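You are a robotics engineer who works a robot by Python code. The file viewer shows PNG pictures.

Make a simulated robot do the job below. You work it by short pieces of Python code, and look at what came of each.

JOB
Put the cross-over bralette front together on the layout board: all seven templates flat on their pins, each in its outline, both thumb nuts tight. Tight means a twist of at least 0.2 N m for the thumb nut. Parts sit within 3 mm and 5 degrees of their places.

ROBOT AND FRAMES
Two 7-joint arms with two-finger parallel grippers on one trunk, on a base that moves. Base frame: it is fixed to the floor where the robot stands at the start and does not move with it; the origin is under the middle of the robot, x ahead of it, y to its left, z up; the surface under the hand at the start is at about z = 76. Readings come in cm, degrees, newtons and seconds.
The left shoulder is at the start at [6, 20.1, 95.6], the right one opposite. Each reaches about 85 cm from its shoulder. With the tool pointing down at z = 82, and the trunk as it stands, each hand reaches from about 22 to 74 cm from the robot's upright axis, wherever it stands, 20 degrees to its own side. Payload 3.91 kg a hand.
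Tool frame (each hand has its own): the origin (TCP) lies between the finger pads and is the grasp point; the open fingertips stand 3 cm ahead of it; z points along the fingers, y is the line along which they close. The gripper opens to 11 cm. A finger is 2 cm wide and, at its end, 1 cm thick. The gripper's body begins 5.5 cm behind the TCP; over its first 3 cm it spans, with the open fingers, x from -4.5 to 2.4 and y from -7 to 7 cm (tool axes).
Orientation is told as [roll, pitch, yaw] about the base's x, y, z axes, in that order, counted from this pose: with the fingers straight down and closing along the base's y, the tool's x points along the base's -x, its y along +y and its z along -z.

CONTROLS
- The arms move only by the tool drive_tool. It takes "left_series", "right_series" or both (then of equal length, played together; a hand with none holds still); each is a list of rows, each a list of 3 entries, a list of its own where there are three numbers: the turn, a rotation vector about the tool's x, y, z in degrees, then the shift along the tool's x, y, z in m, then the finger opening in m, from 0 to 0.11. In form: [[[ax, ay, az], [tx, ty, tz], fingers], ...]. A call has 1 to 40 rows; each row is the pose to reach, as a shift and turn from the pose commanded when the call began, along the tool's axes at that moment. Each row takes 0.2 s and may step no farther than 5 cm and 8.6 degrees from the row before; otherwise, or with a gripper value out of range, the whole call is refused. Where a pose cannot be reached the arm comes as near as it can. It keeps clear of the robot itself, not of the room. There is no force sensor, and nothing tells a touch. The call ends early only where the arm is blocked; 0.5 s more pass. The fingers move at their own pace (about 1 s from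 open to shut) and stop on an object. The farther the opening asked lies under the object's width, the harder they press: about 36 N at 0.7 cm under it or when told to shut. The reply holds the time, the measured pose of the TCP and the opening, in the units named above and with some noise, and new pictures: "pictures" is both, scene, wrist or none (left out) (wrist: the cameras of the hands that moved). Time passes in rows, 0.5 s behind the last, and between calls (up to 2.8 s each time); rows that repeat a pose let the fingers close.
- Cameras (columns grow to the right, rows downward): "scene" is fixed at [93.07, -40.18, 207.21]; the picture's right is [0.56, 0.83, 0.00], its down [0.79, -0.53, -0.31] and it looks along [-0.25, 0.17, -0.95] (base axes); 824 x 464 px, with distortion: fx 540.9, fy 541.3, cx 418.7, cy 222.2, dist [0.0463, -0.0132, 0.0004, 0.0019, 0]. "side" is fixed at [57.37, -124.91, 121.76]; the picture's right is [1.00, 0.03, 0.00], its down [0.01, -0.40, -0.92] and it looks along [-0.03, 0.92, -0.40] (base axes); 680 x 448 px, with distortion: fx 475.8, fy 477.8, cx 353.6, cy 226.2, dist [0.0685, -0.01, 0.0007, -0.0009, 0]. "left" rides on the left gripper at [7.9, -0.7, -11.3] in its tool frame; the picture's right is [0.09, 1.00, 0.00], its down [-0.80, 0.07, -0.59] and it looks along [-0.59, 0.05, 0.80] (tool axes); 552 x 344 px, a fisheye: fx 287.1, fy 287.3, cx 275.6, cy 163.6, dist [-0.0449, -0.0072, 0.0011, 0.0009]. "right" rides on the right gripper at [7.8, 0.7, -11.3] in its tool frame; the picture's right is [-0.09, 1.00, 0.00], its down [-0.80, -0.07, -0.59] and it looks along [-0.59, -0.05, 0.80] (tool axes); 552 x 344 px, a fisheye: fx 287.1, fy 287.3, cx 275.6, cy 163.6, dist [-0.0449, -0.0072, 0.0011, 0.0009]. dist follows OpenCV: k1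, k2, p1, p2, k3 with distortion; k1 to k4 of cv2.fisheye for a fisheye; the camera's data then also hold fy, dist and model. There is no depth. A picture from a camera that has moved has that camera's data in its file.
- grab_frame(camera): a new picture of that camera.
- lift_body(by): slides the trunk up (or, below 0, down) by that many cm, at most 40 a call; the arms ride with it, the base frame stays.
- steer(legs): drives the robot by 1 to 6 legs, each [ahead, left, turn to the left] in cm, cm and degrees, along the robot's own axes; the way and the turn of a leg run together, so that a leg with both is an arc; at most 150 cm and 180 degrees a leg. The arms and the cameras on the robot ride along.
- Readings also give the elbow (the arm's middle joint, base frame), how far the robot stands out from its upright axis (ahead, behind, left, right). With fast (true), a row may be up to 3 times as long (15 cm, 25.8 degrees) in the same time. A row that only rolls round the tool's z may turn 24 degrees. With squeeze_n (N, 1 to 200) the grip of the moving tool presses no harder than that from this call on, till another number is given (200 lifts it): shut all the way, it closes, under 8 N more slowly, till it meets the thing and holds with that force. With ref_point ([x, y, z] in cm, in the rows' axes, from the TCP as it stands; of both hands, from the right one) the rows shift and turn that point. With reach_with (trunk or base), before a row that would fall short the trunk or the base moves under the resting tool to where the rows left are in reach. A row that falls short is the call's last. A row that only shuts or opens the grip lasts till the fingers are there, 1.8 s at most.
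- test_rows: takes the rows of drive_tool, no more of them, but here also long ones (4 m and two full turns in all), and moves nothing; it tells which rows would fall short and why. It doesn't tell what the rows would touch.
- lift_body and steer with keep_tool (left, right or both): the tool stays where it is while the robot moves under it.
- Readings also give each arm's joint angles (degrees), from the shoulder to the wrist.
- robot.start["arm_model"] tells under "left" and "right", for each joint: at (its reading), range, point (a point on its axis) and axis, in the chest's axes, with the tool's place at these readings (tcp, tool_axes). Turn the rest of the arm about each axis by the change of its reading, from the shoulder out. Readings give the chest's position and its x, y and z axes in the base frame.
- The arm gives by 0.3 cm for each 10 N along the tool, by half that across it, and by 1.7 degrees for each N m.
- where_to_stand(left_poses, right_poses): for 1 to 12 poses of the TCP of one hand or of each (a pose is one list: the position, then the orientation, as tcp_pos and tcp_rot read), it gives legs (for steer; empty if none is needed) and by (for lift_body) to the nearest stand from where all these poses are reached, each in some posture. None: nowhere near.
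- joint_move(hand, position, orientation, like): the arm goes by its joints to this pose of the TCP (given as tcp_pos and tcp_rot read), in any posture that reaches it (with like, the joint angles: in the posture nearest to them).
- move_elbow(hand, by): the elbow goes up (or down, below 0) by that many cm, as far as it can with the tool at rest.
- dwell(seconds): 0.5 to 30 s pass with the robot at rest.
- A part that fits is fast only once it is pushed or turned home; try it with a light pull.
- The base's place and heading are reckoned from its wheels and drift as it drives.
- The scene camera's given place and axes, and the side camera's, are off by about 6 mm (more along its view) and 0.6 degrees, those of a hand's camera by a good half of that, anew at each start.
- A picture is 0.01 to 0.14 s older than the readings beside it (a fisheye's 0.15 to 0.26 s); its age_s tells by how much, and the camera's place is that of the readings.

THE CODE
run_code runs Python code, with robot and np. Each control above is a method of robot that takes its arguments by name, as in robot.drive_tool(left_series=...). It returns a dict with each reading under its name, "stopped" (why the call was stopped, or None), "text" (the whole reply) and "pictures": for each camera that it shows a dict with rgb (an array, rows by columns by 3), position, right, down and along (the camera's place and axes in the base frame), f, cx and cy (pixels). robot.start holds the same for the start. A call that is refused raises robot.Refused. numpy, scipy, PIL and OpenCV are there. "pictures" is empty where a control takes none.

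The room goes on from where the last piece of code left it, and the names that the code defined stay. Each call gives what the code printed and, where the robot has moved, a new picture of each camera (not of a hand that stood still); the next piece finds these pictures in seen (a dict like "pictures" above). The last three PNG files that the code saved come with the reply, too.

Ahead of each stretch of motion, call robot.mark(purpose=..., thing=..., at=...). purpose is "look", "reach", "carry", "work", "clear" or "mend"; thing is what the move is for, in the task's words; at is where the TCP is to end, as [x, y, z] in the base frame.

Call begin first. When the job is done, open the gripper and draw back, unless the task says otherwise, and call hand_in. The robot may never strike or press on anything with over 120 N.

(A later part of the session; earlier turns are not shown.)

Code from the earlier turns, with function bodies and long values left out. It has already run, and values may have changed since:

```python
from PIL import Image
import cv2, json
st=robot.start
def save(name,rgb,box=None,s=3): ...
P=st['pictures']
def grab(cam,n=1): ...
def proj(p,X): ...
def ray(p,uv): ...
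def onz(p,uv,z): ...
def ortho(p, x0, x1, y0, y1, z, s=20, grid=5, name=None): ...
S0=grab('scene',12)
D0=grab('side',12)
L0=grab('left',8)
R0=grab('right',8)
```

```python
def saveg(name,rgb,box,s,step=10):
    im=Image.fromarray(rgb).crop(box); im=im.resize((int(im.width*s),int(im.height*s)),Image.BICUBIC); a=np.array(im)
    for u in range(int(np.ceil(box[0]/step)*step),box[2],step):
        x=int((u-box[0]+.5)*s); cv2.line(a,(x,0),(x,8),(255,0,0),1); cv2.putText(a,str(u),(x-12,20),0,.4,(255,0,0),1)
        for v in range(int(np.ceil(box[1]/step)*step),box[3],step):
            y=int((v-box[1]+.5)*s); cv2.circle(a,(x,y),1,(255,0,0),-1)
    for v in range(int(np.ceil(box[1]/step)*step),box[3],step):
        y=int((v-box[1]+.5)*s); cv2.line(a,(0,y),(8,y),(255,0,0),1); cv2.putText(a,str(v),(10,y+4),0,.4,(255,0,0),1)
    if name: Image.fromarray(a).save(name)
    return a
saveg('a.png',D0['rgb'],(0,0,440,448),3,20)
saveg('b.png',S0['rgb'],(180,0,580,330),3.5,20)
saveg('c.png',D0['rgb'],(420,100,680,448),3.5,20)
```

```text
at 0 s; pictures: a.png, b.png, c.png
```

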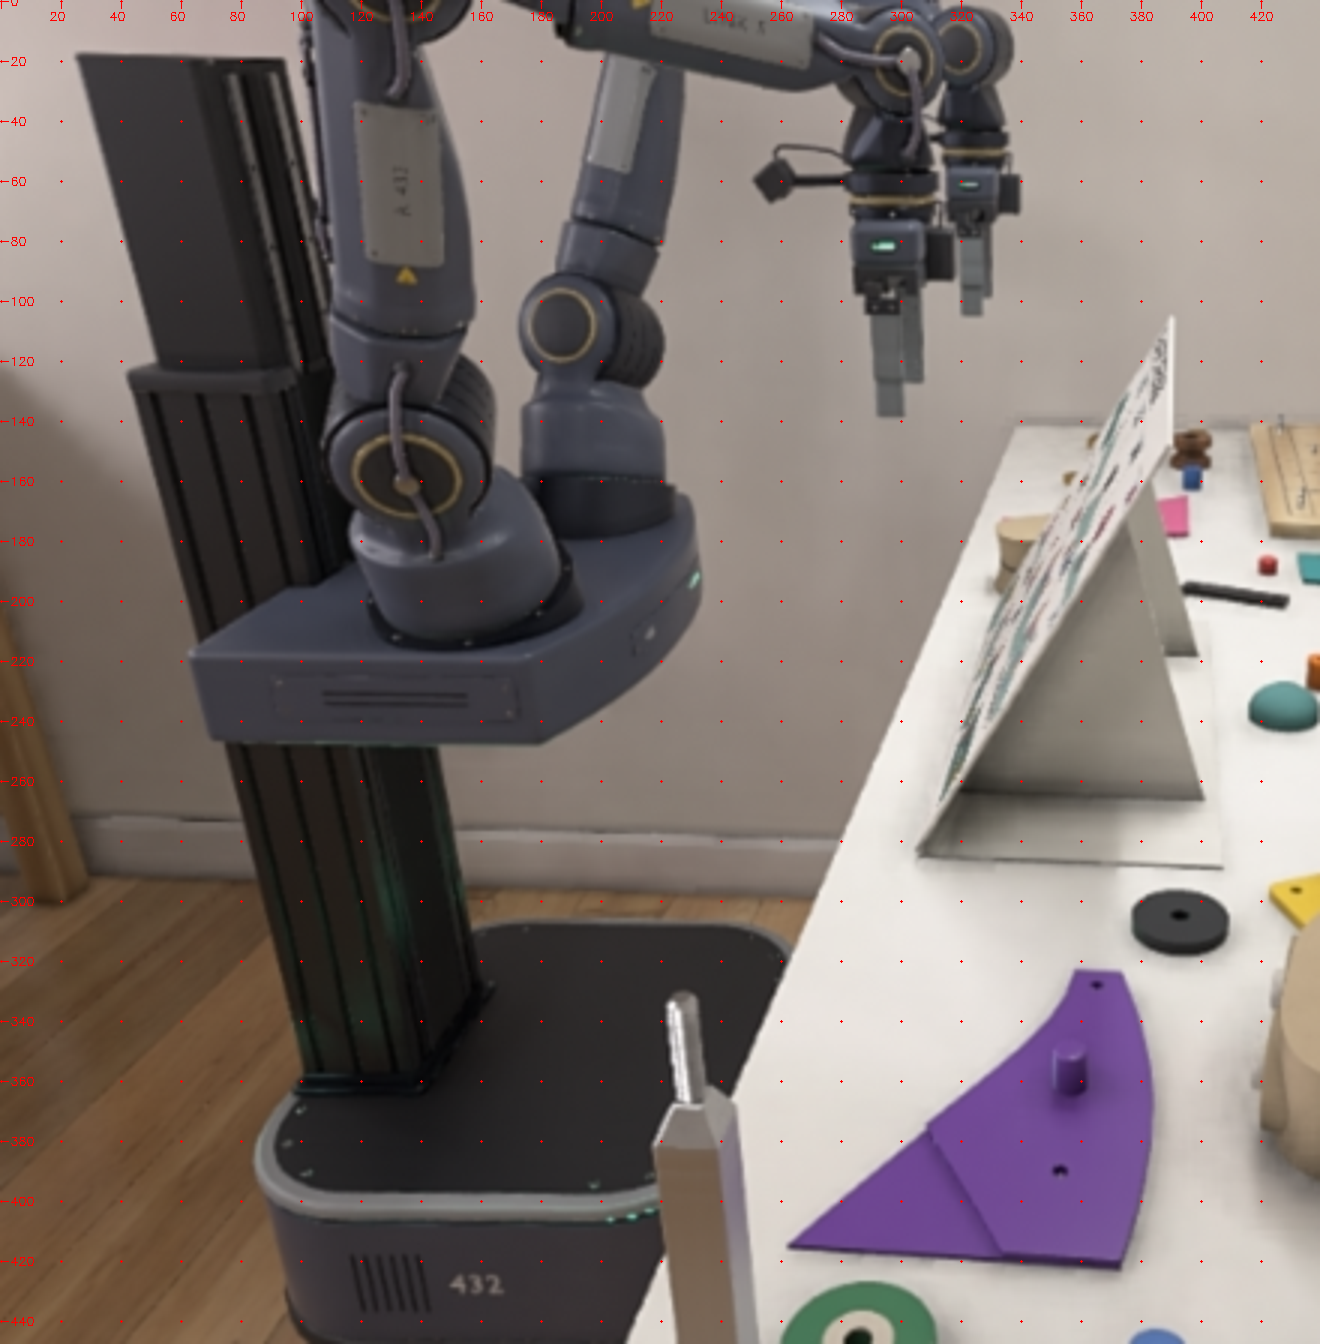

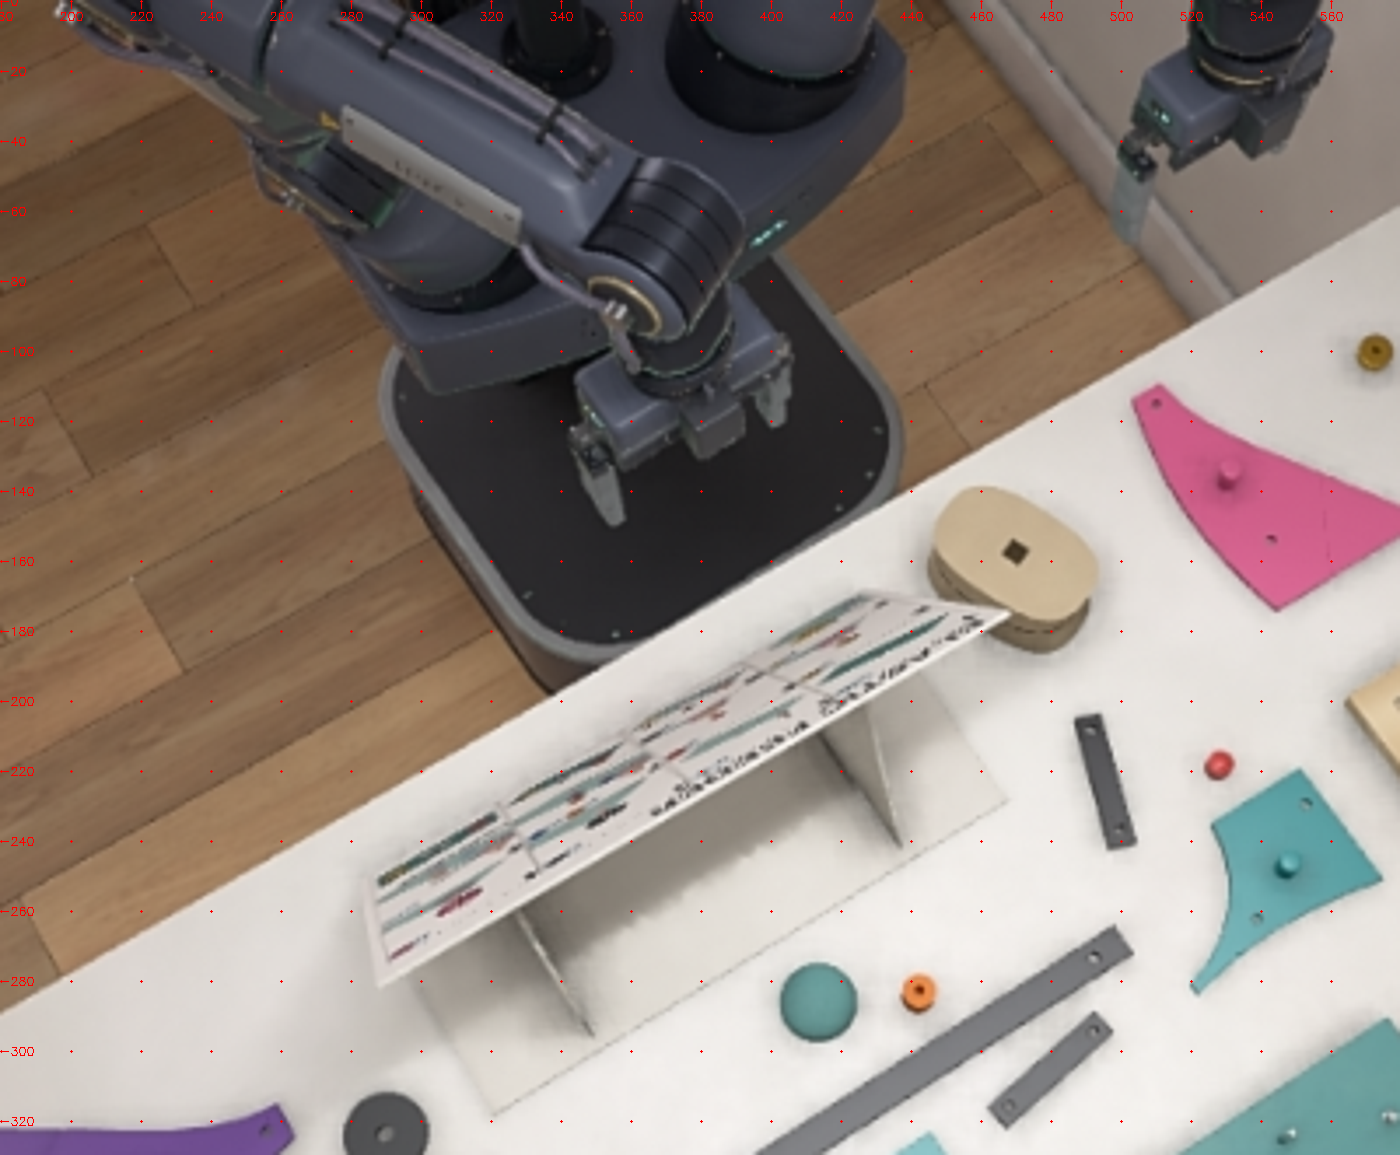

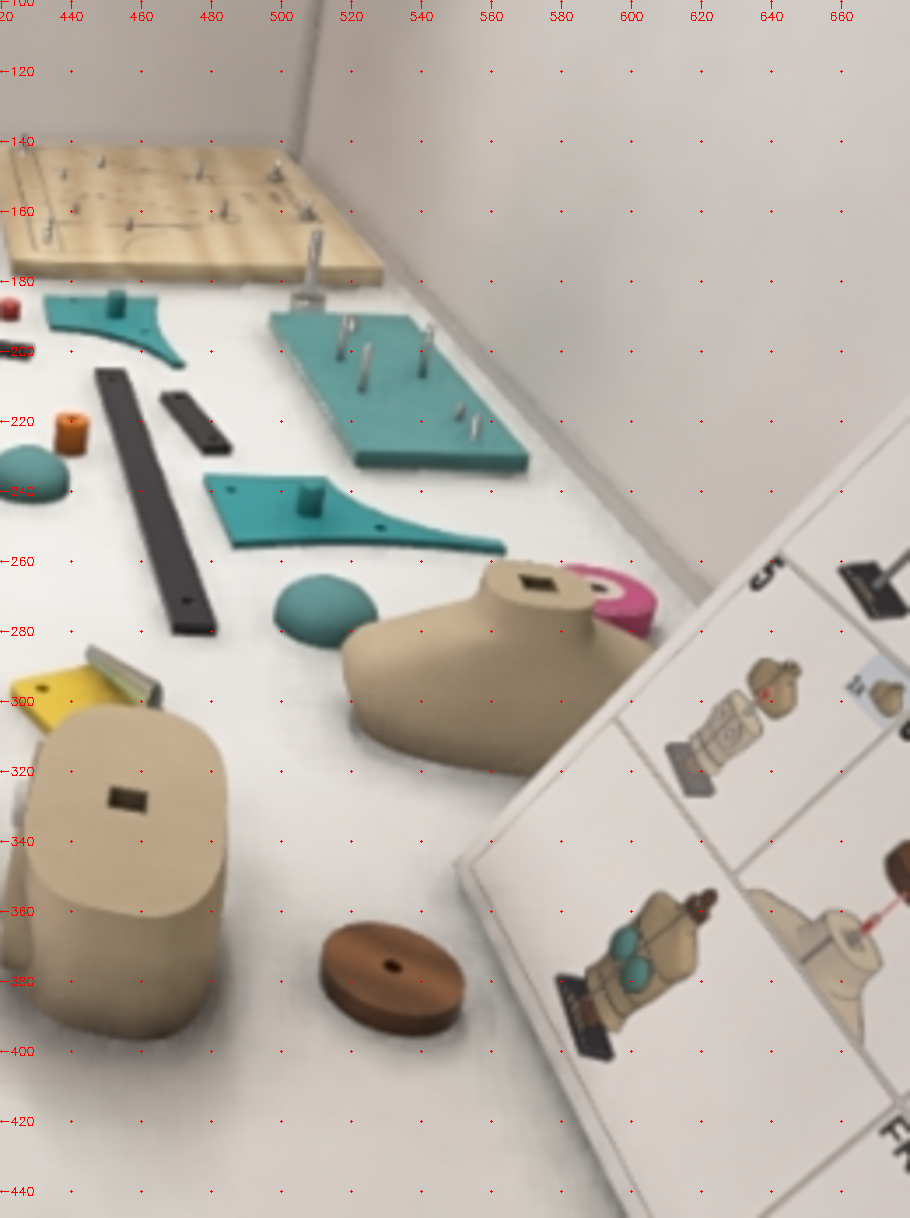

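```python
def tri(obs):
    A=np.zeros((3,3));b=np.zeros(3);rs=[]
    for p,uv in obs:
        w=ray(p,uv)[0];o=np.asarray(p['position']);M=np.eye(3)-np.outer(w,w);A+=M;b+=M@o;rs.append((o,M))
    X=np.linalg.solve(A,b); return X.round(2),[round(float(np.linalg.norm(M@(X-o))),2) for o,M in rs]
for n,a,b in [('posterTL',(468.5,175),(390,104.5)),('posterTR',(287.5,281.5),(390.5,143)),('posterBR',(282,250),(305.5,284)),('posterbaseR',(320.5,318),(407,288)),
 ('chestcornerR',(304,111),(183,217)),('purple hole',(255.3,322.3),(365,328)),('rtip',(355,149),(296,138)),('rtip2',(401,121),(303,127))]:
    print(n,tri([(S0,a),(D0,b)]))
print(onz(D0,[(180,247),(71,246)],65), onz(D0,[(180,247),(71,246)],68))
def ony(p,uv,y):
    w=ray(p,uv); o=np.asarray(p['position']); t=(y-o[1])/w[:,1]
    return (o+w*t[:,None]).round(1)
print('chest',ony(D0,[(180,247),(183,217),(71,246),(63,217)],-23.5))
print('chest front',ony(D0,[(233,195),(231,170),(222,215)],5))
print('col',ony(D0,[(143,250),(142,360),(100,360),(161,330)],-9))
print('base',ony(D0,[(140,400),(85,385),(220,400)],-25))
print('base scene',onz(S0,[(290,120),(360,186),(436,135),(320,170)],28).round(1))
saveg('a.png',R0['rgb'],(0,0,276,172),5,10)
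saveg('b.png',R0['rgb'],(276,0,552,172),5,10)
saveg('c.png',L0['rgb'],(0,0,552,344),2.5,20)
```

```text
posterTL (array([ 62.3 ,  -6.72, 102.22]), [0.09, 0.09])
posterTR (array([ 60.89, -49.31, 103.22]), [0.15, 0.15])
posterBR (array([ 45.61, -48.82,  76.84]), [0.33, 0.33])
posterbaseR (array([ 64.78, -49.52,  76.59]), [0.22, 0.22])
chestcornerR (array([ 15.61, -24.92,  79.42]), [0.67, 0.67])
purple hole (array([ 57.17, -62.77,  77.22]), [0.11, 0.11])
rtip (array([ 41.55, -22.47,  97.54]), [0.2, 0.2])
rtip2 (array([ 41.43, -10.09,  97.31]), [0.18, 0.18])
[[  6.9082303  -10.64916401  65.        ]
 [-21.76400625 -10.80388171  65.        ]] [[  9.57534286 -16.68832025  68.        ]
 [-17.58144778 -16.83486047  68.        ]]
chest [[ 12.6 -23.5  71.4]
 [ 14.4 -23.5  79.1]
 [-13.  -23.5  71.3]
 [-13.  -23.5  78.7]]
chest front [[17.9  5.  74.3]
 [18.1  5.  81.8]
 [14.   5.  67.9]]
col [[ -4.   -9.   63.1]
 [-10.5  -9.   26.1]
 [-23.1  -9.   26. ]
 [ -3.2  -9.   37. ]]
base [[ -3.9 -25.   26. ]
 [-17.5 -25.   31.1]
 [ 17.8 -25.   26.2]]
base scene [[-14.2 -24.9  28. ]
 [ 22.5 -17.5  28. ]
 [ 21.2  16.3  28. ]
 [  9.2 -26.   28. ]]
at 0 s; pictures: a.png, b.png, c.png
```

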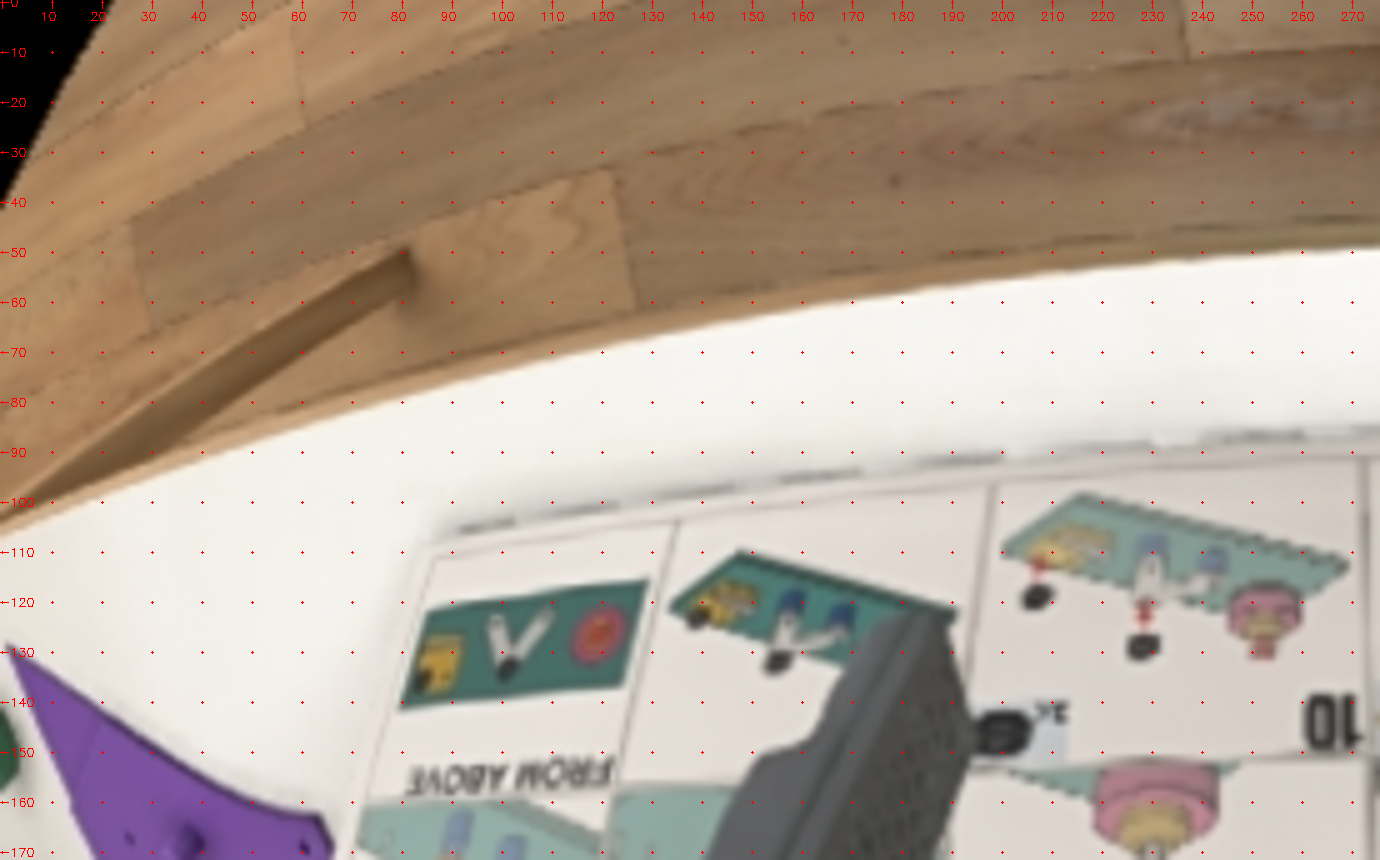

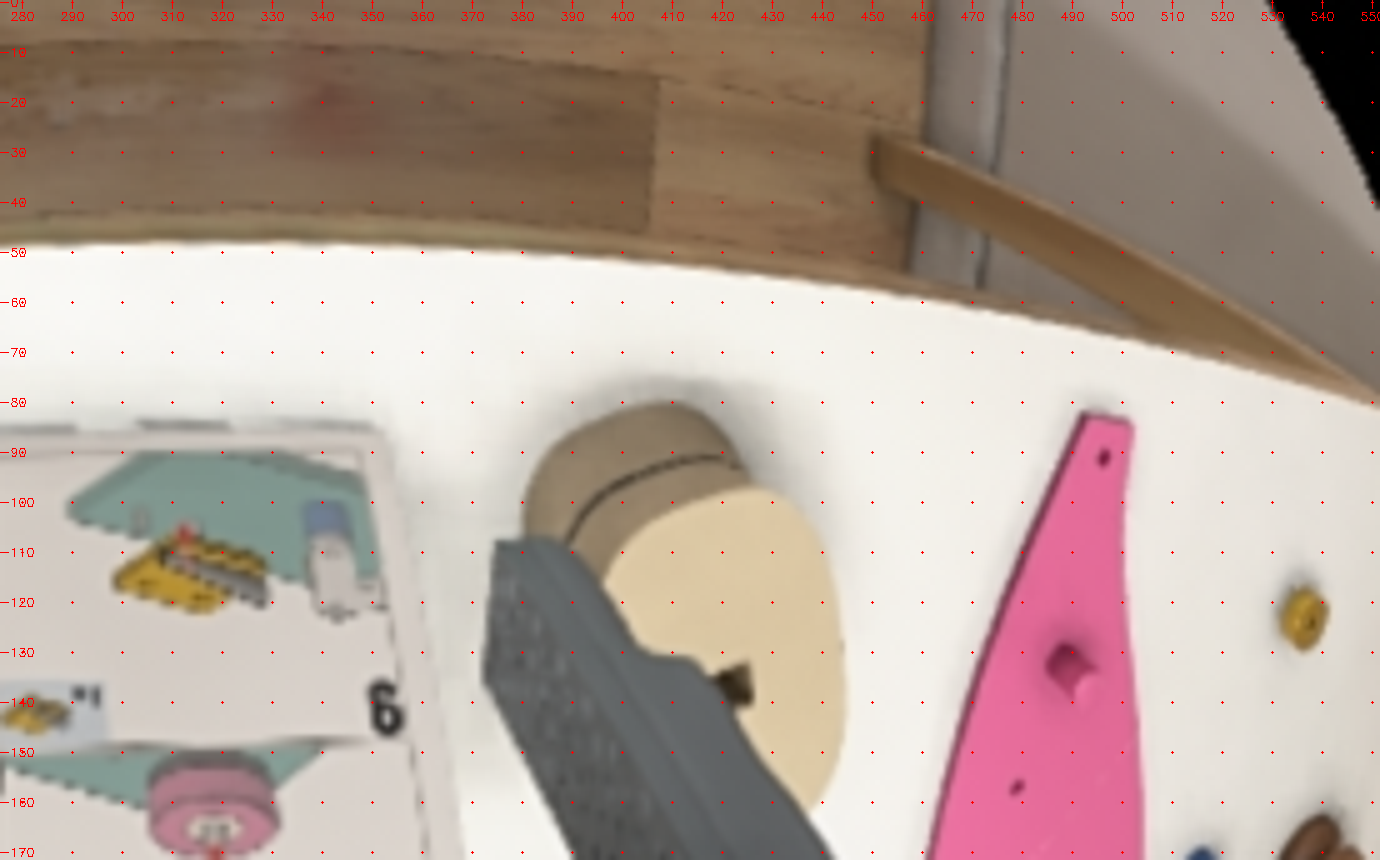

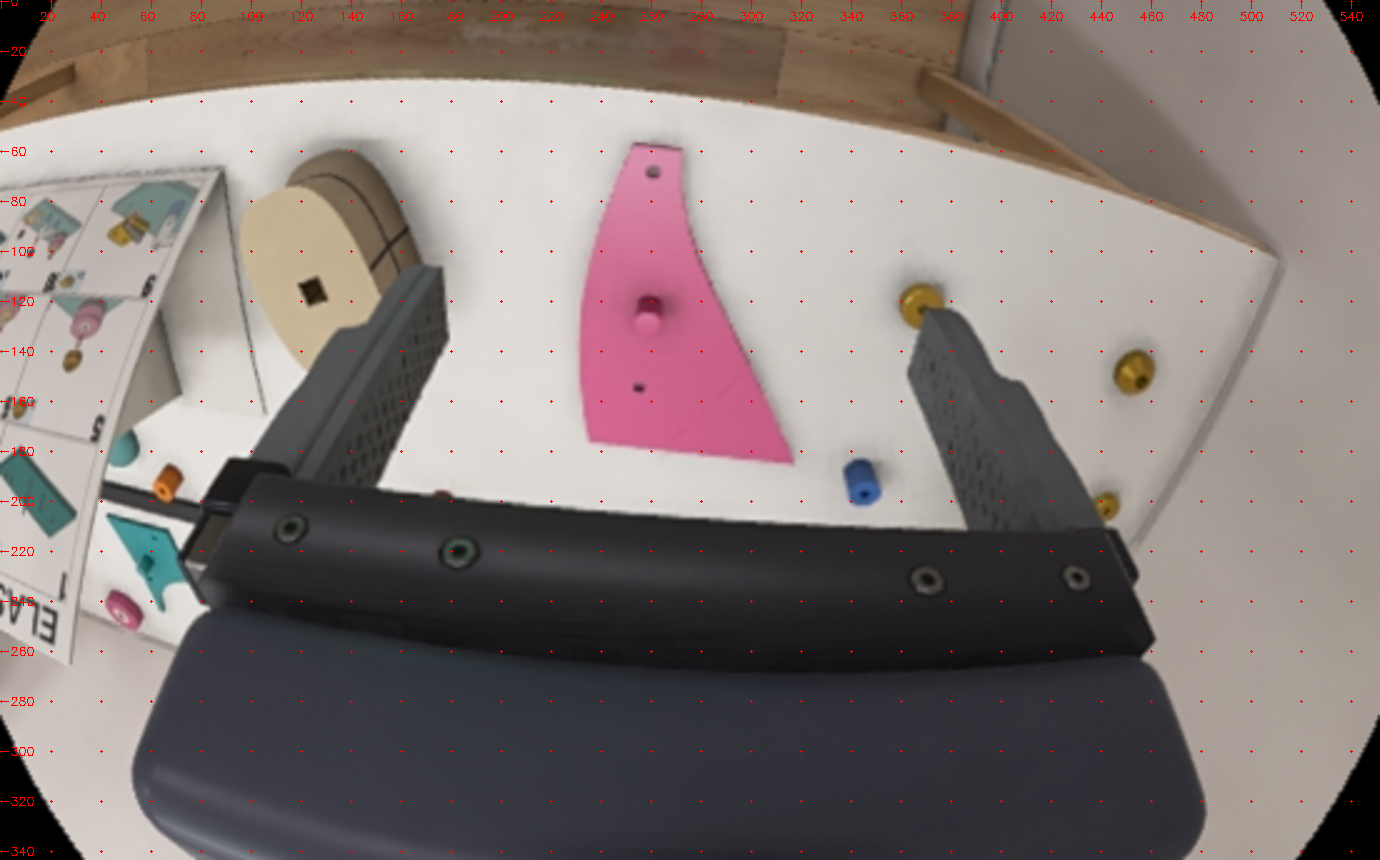

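```python
def tiles(name,items,r=9,s=11,cols=6):
    T=[]
    for lab,p,uv in items:
        u,v=uv; n=2*r*s
        g=(np.arange(n)+.5)/s-r
        mx,my=np.meshgrid(g+u,g+v)
        a=cv2.remap(p['rgb'],mx.astype(np.float32),my.astype(np.float32),cv2.INTER_CUBIC)
        c=n//2
        for k in range(-r+1,r):
            L=7 if k%5==0 else 3
            cv2.line(a,(c+k*s,0),(c+k*s,L),(255,0,0),1); cv2.line(a,(0,c+k*s),(L,c+k*s),(255,0,0),1)
        cv2.drawMarker(a,(c,c),(0,255,0),cv2.MARKER_CROSS,9,1)
        cv2.putText(a,lab,(4,n-6),0,.42,(255,0,0),1)
        T.append(np.pad(a,((1,1),(1,1),(0,0))))
    while len(T)%cols: T.append(np.zeros_like(T[0]))
    Image.fromarray(np.vstack([np.hstack(T[i:i+cols]) for i in range(0,len(T),cols)])).save(name)
PIC={'S0':S0,'D0':D0,'L0':L0,'R0':R0}
O={'pinkA':{'S0':(509.9,114.8),'L0':(260.7,68.1),'R0':(496.3,91)},
'pinkB':{'S0':(542.9,153.4),'L0':(255.2,154.5),'R0':(478.9,157)},
'pinkTip':{'S0':(587.6,147.7),'L0':(317.2,185.2),'R0':(505,173.5)},
'pinkC':{'S0':(544.4,174),'L0':(235.3,176),'R0':(461.5,176.3)},
'beige':{'S0':(469.8,157),'L0':(124.7,116)},
'nut1':{'S0':(572.6,99.7),'L0':(369.3,123.8),'R0':(537.8,124)},
'cone':{'S0':(633,72.2),'L0':(456.1,151.9)},
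'nut2':{'S0':(674.5,100.2),'L0':(442.2,203.2)},
'blue':{'S0':(606.2,137),'L0':(345.1,197.2)},
'purA':{'S0':(255.3,322.3),'D0':(365,327.8),'R0':(60.5,169)},
'purB':{'S0':(199.5,352.5),'D0':(352.8,389.8),'R0':(25.5,167.3)},
'purTip':{'S0':(163,322),'D0':(262,414.7),'R0':(1,128.5)},
'wBA':{'S0':(439.5,333.2),'D0':(485.6,239.5),'L0':(61,214.5)},
'wBB':{'S0':(441.3,374.4),'D0':(528.2,250.3)},
'wAA':{'S0':(552.9,229),'D0':(440.6,185.4)},
'wAB':{'S0':(538.8,262),'D0':(460.9,194.2)},
'bandR':{'S0':(371.8,350.2),'D0':(472.9,271.3)},
'orange':{'S0':(442.3,282.3),'D0':(440.2,219.3),'L0':(65.5,197.5)},
'disc':{'S0':(289.5,323.4),'D0':(392.8,304.6)},
'postTL':{'S0':(468.5,175),'D0':(390,104.5),'L0':(27.5,265.5)},
'postBaseL':{'S0':(467.5,228.6),'L0':(106,165.3)},
'tabC':{'S0':(634.5,26.5),'L0':(511,103),'D0':(337.5,141.5)},
'ring':{'S0':(427.4,433.6),'D0':(590.8,267.6),'L0':(47,244)},
'brown':{'S0':(263,436.4),'D0':(531.9,375.4)},
'sq2':{'S0':(245.5,389),'D0':(456.1,328)},
}
items=[(n+' '+k,PIC[k],uv) for n,d in O.items() for k,uv in d.items()]
tiles('a.png',items[:35],cols=7); tiles('b.png',items[35:],cols=7)
```

```text
at 0 s; pictures: a.png, b.png
```

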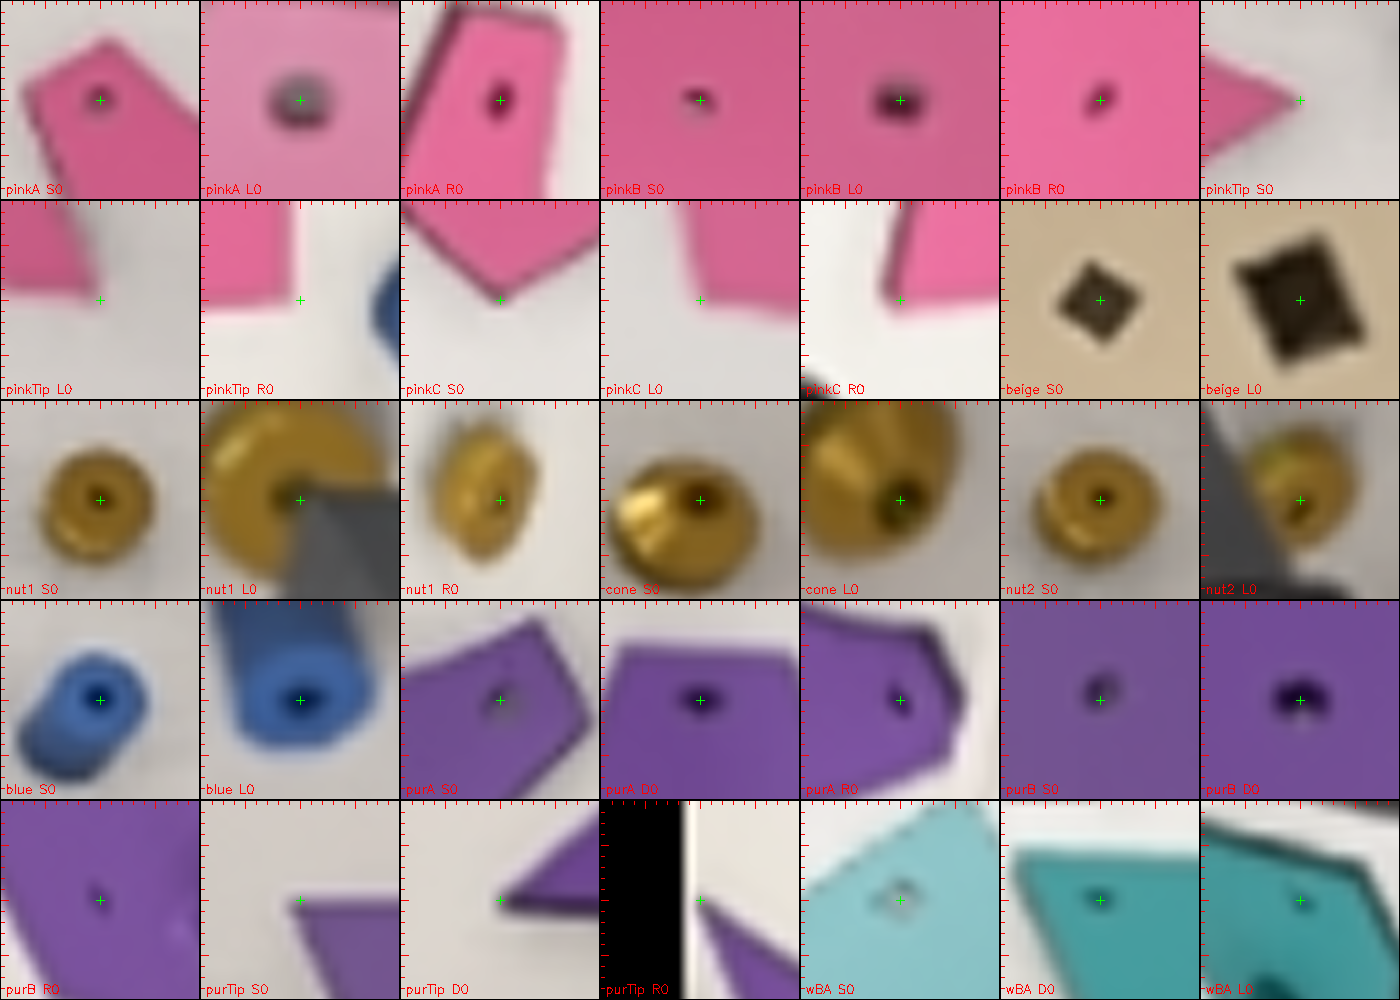

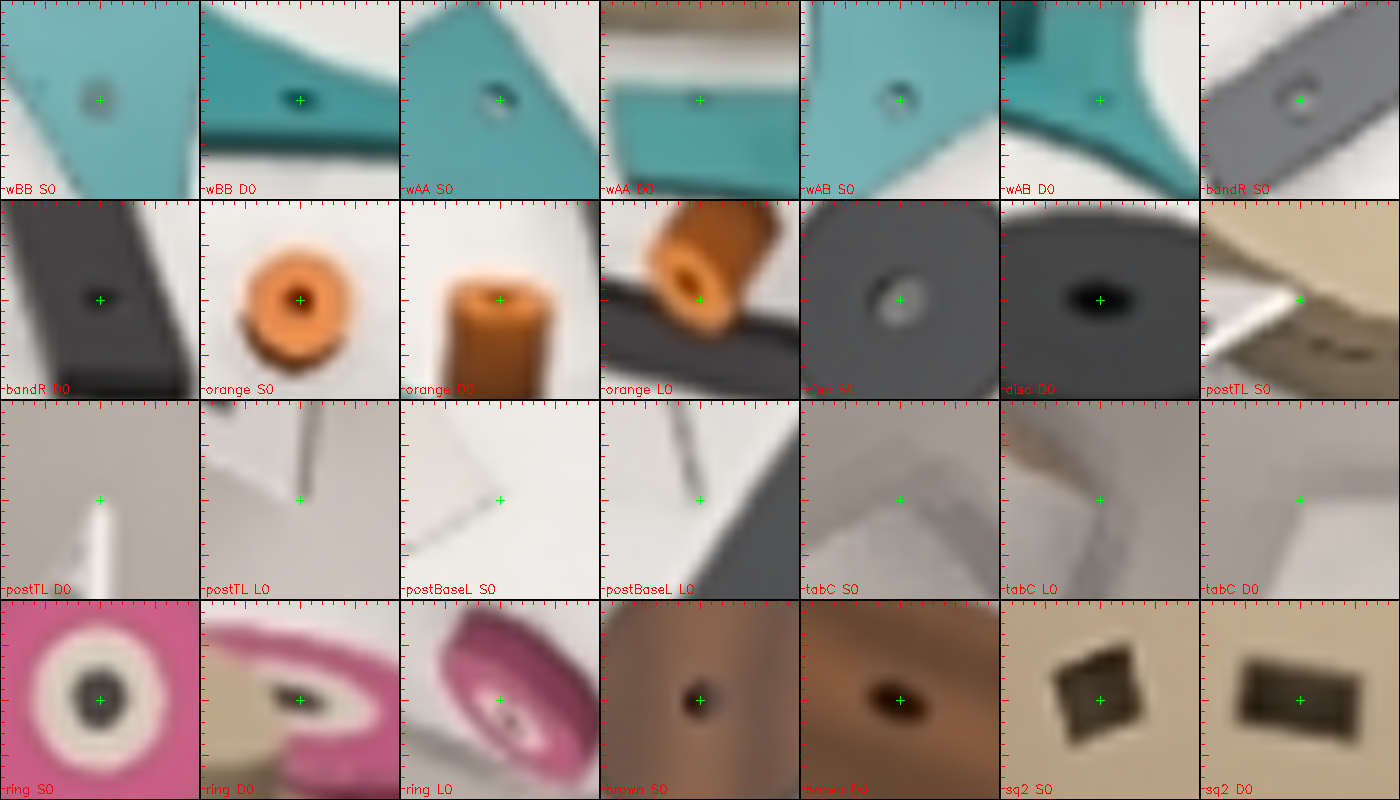

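```python
from scipy.spatial.transform import Rotation as Rot
from scipy.optimize import least_squares
R_DOWN=np.diag([-1.,1.,-1.])
def Rtool(rpy): return Rot.from_euler('xyz',rpy,degrees=True).as_matrix()@R_DOWN
def rpy_of(R): return Rot.from_matrix(R@R_DOWN).as_euler('xyz',degrees=True)
TL0=(np.array(st['left_tcp_pos']),Rtool(st['left_tcp_rot'])); TR0=(np.array(st['right_tcp_pos']),Rtool(st['right_tcp_rot']))
def camR(p): return np.array([p['right'],p['down'],p['along']]).T
for nm,T,p in (('L',TL0,st['pictures']['left']),('R',TR0,st['pictures']['right'])):
    print(nm,T[1].T@(p['position']-T[0])); print((T[1].T@camR(p)).T.round(4))
print(L0['position'],L0['right'],L0['down'],R0['position'],R0['right'],R0['down'])
it=[]
for nm,T,p,o in (('L',TL0,L0,11.02),('R',TR0,R0,11.01)):
    for sx in(1,-1):
        for sy in (1,-1):
            X=T[0]+T[1]@np.array([sx,sy*o/2,3]); uv=proj(p,X); it.append(('%s %d %d'%(nm,sx,sy),p,uv)); print(nm,sx,sy,uv.round(1))
for nm,T in (('L',TL0),('R',TR0)):
    for sy in (1,-1):
        X=T[0]+T[1]@np.array([0,sy*5.5+(-1 if sy<0 else 0),3]); uv=proj(D0,X); it.append(('side %s %d'%(nm,sy),D0,uv)); print(nm,sy,uv.round(1))
for nm,T in (('L',TL0),('R',TR0)):
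    for sy in (1,-1):
        X=T[0]+T[1]@np.array([-1,sy*6,3]); uv=proj(S0,X); it.append(('scene %s %d'%(nm,sy),S0,uv)); print(nm,sy,uv.round(1))
tiles('a.png',it,r=14,s=11,cols=4)
```

```text
L [  7.65835504  -0.68333329 -11.18665069]
[[ 9.010e-02  9.959e-01  6.000e-04]
 [-8.011e-01  7.290e-02 -5.940e-01]
 [-5.916e-01  5.310e-02  8.045e-01]]
R [  7.93   0.61 -11.32]
[[-8.840e-02  9.961e-01 -8.000e-04]
 [-8.021e-01 -7.170e-02 -5.929e-01]
 [-5.906e-01 -5.180e-02  8.053e-01]]
[ 36.87  22.02 112.86] [-8.840e-02  9.961e-01 -4.000e-04] [0.8023 0.0715 0.5926] [ 33.9  -14.66 111.95] [8.840e-02 9.961e-01 8.000e-04] [ 0.8021 -0.0717  0.5929]
L 1 1 [372.2 117.8]
L 1 -1 [179.2 102.1]
L -1 1 [364.  146.6]
L -1 -1 [181.7 132.6]
R 1 1 [371.9 105.9]
R 1 -1 [181.6 120.9]
R -1 1 [369.3 135.8]
R -1 -1 [189.7 149.2]
L 1 [329.  97.]
L -1 [325.6 103.4]
R 1 [305.4 125.7]
R -1 [298.6 137.2]
L 1 [548.4  46.3]
L -1 [507.   71.7]
R 1 [407.  122.4]
R -1 [362.1 149.7]
at 0 s; pictures: a.png
```

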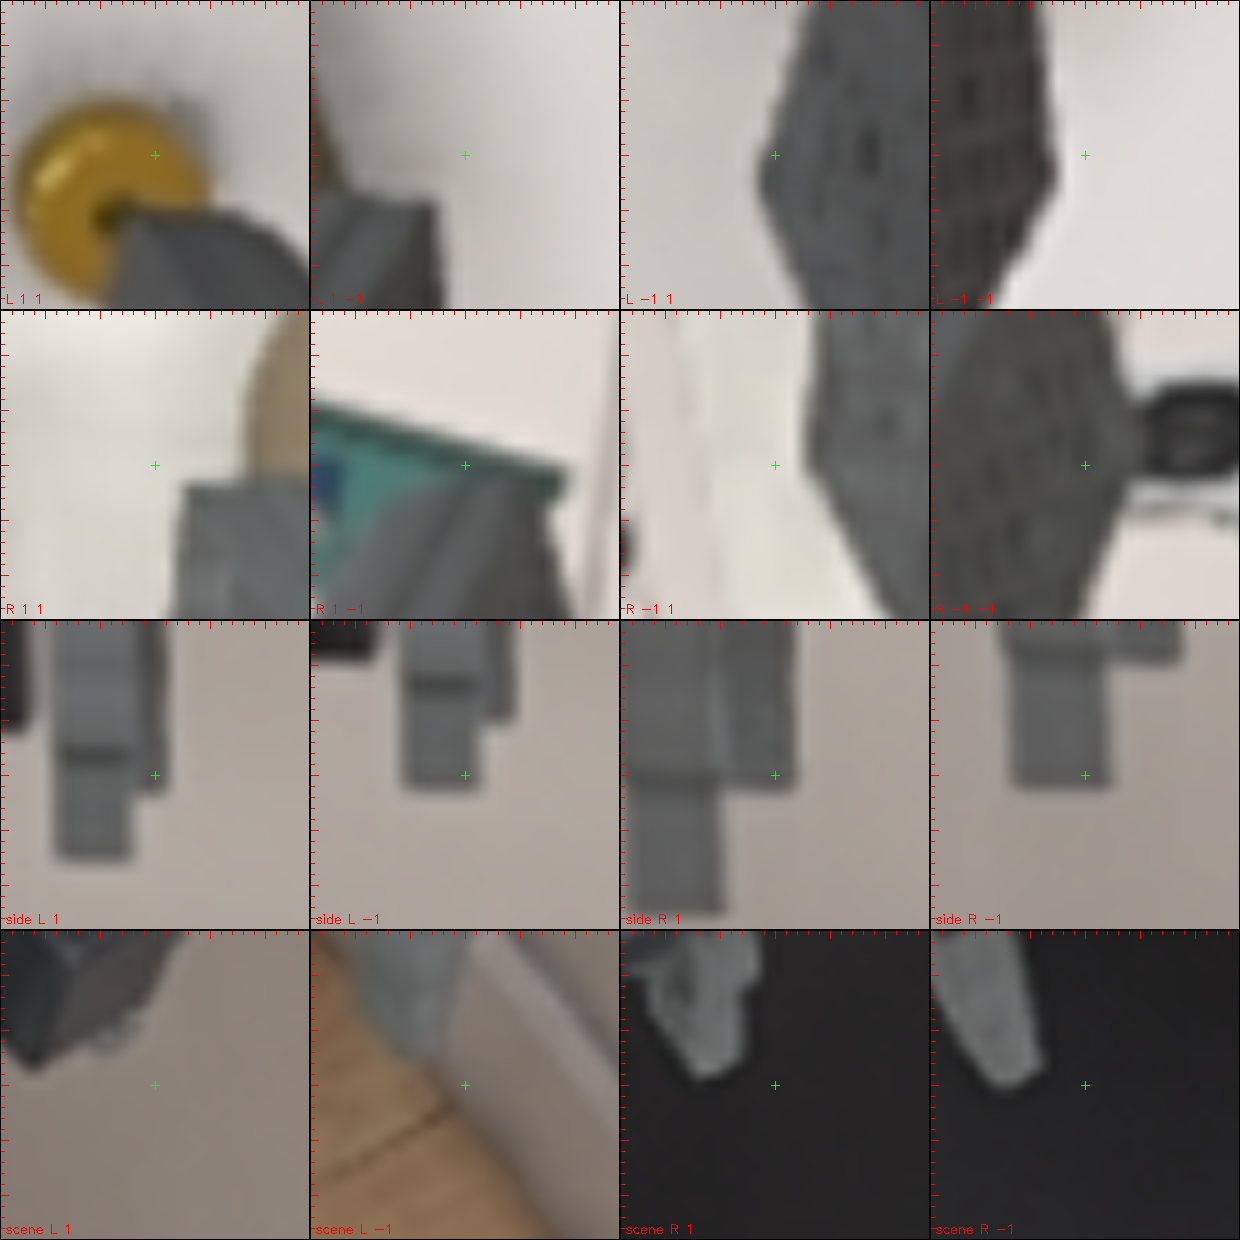

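```python
def corr(p,d):
    # d: shift (cm, camera axes) and rotation vector (deg, camera axes)
    q=dict(p); R=camR(p); U,_,Vt=np.linalg.svd(R); R=U@Vt
    q['position']=np.asarray(p['position'])+R@np.asarray(d[:3]); R2=R@Rot.from_rotvec(np.radians(d[3:6])).as_matrix()
    q['right'],q['down'],q['along']=R2.T; return q
O['orange']['L0']=(64.4,196); O['ring']['L0']=(47.8,245.9); O['nut1']['L0']=(368.5,123.6); O['nut2']['L0']=(441.8,204); O['purB']['S0']=(199.6,351.8)
O['purTip']['S0']=(161.8,321.9); O['pinkTip']['R0']=(504.2,174); O['purA']['R0']=(60.4,169); O['postTL']['S0']=(468.7,174.5); O['pinkC']['R0']=(461.3,177.2)
FIX=[]
def tl(T,v): return T[0]+T[1]@np.array(v,float)
for k,T,v,uv in [('L0',TL0,(1,5.51,3),(369.3,122.7)),('L0',TL0,(1,-5.51,3),(176.6,106.3)),('L0',TL0,(-1,5.51,3),(362.2,149.1)),('L0',TL0,(-1,-5.51,3),(179.3,134.8)),
  ('R0',TR0,(1,5.5,3),(374.6,107.5)),('R0',TR0,(1,-5.5,3),(187.8,122)),('R0',TR0,(-1,5.5,3),(372.1,135.5)),('R0',TR0,(-1,-5.5,3),(194.5,148.7)),
  ('D0',TL0,(-1,5.5,3),(330.2,98.6)),('D0',TL0,(0,-6.5,3),(323.4,104.8)),('D0',TR0,(-1,5.5,3),(307.3,127.2)),('D0',TR0,(0,-6.5,3),(296.5,138.4)),
  ('S0',TL0,(-1,-6,3),(502.8,69.3)),('S0',TR0,(-1,6,3),(402,121)),('S0',TR0,(-1,-6,3),(356.8,149.2))]:
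    FIX.append((k,tl(T,v),np.array(uv),0.7 if k!='S0' else 1.0))
names=list(O); keys=['S0','D0','L0','R0']
X0=np.array([tri([(PIC[k],uv) for k,uv in O[n].items()])[0] for n in names])
flat=['pinkA','pinkB','pinkC','pinkTip','purA','purB','wBA','wBB','wAA','wAB']
def res(x,verbose=False):
    d=x[:24].reshape(4,6); X=x[24:-1].reshape(-1,3); zt=x[-1]; C={k:corr(PIC[k],d[i]) for i,k in enumerate(keys)}
    r=[]
    for i,n in enumerate(names):
        for k,uv in O[n].items():
            e=proj(C[k],X[i])-uv; r+=list(e/0.35)
            if verbose and np.abs(e).max()>.5: print(n,k,e.round(2))
        if n in flat: r.append((X[i,2]-zt)/0.03)
    for k,Xf,uv,s in FIX:
        e=proj(C[k],Xf)-uv; r+=list(e/s)
        if verbose: print('fix',k,e.round(2))
    for i,k in enumerate(keys):
        s=(0.6,0.6) if i<2 else (0.35,0.35); r+=list(d[i,:3]/s[0])+list(d[i,3:]/s[1])
    return np.array(r)
sol=least_squares(res,np.r_[np.zeros(24),X0.ravel(),76.6],loss='soft_l1')
res(sol.x,True); dd=sol.x[:24].reshape(4,6); print(dd.round(2),sol.x[-1])
XP=dict(zip(names,sol.x[24:-1].reshape(-1,3)))
for n in names: print(n,XP[n].round(2))
CAL={'scene':dd[0],'side':dd[1],'left':dd[2],'right':dd[3]}
```

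```text
tabC D0 [0.65 0.09]
fix L0 [ 0.33 -0.89]
fix L0 [ 0.19 -1.04]
fix L0 [-0.97  1.27]
fix L0 [-0.04  0.76]
fix R0 [-0.46 -0.46]
fix R0 [ 0.12 -0.67]
fix R0 [-0.59  0.7 ]
fix R0 [1.04 0.44]
fix D0 [-0.32 -0.21]
fix D0 [-0.12 -0.11]
fix D0 [-0.17 -0.44]
fix D0 [-0.44 -0.33]
fix S0 [ 0.91 -0.5 ]
fix S0 [ 0.43 -0.22]
fix S0 [ 0.1  -0.45]
[[-0.35 -0.41  2.03 -0.19  0.56  0.36]
 [ 0.05  0.31  0.29  0.29  0.26  0.03]
 [ 0.09 -0.2  -0.04  0.02  0.26 -0.3 ]
 [-0.23 -0.   -0.37 -0.06 -0.14 -0.03]] 76.48536026627347
pinkA [48.02 21.24 76.49]
pinkB [61.8  21.37 76.49]
pinkTip [67.08 32.02 76.48]
pinkC [66.39 18.31 76.48]
beige [53.43  3.43 81.77]
nut1 [54.16 37.36 77.25]
cone [56.97 55.78 77.49]
nut2 [69.59 59.19 77.26]
blue [67.79 36.84 78.29]
purA [ 57.4  -61.37  76.49]
purB [ 55.91 -75.1   76.48]
purTip [ 44.72 -79.19  76.05]
wBA [ 84.04 -27.28  76.49]
wBB [ 91.79 -32.32  76.48]
wAA [79.26 10.67 76.48]
wAB [83.84  2.57 76.49]
bandR [ 78.23 -42.44  76.67]
orange [ 74.87 -20.03  78.26]
disc [ 62.14 -54.94  76.76]
postTL [ 62.84  -6.28 102.35]
postBaseL [67.01 -6.6  75.98]
tabC [45.53 67.03 75.91]
ring [100.17 -42.13  77.82]
brown [ 80.07 -71.99  77.03]
sq2 [ 70.05 -69.09  82.25]
at 0 s; pictures: none, as the robot has not moved
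```

```python
S=corr(S0,CAL['scene']); D=corr(D0,CAL['side']); Lc=corr(L0,CAL['left']); Rc=corr(R0,CAL['right'])
print('leg L',onz(Lc,[(367,28),(367,38)],0).round(1),onz(Rc,[(450,27),(450,37)],0).round(1))
print('leg R',onz(Rc,[(82,49),(83,56)],0).round(1))
print('wall floor',onz(Lc,[(386,5),(378,48)],0).round(1),onz(Rc,[(461,5),(457,55)],0).round(1),onz(S,[(452,8),(505,73),(520,92)],0).round(1))
print('board corner',tri([(S,(564.5,200.8)),(D,(422.9,174.3))]),tri([(S,(647.5,306.5)),(D,(529,175.8))]))
ortho(S,72,112,14,66,77.8,26,5,'a.png')
ortho(S,62,104,-50,16,76.55,21,5,'b.png')
ortho(S,40,75,-90,-50,76.5,25,5,'c.png')
```

```text
leg L [[48.8 60.   0. ]
 [53.  60.8  0. ]] [[48.7 60.5  0. ]
 [53.5 60.8  0. ]]
leg R [[  41.9 -106.6    0. ]
 [  45.5 -107.1    0. ]]
wall floor [[37.  66.3  0. ]
 [56.3 66.4  0. ]] [[37.1 66.5  0. ]
 [61.8 66.   0. ]] [[-35.9  68.8   0. ]
 [  4.5  68.2   0. ]
 [ 15.6  67.8   0. ]]
board corner (array([74.97, 17.34, 77.65]), [0.27, 0.27]) (array([106.55,  16.33,  77.79]), [0.05, 0.05])
at 0 s; pictures: a.png, b.png, c.png
```

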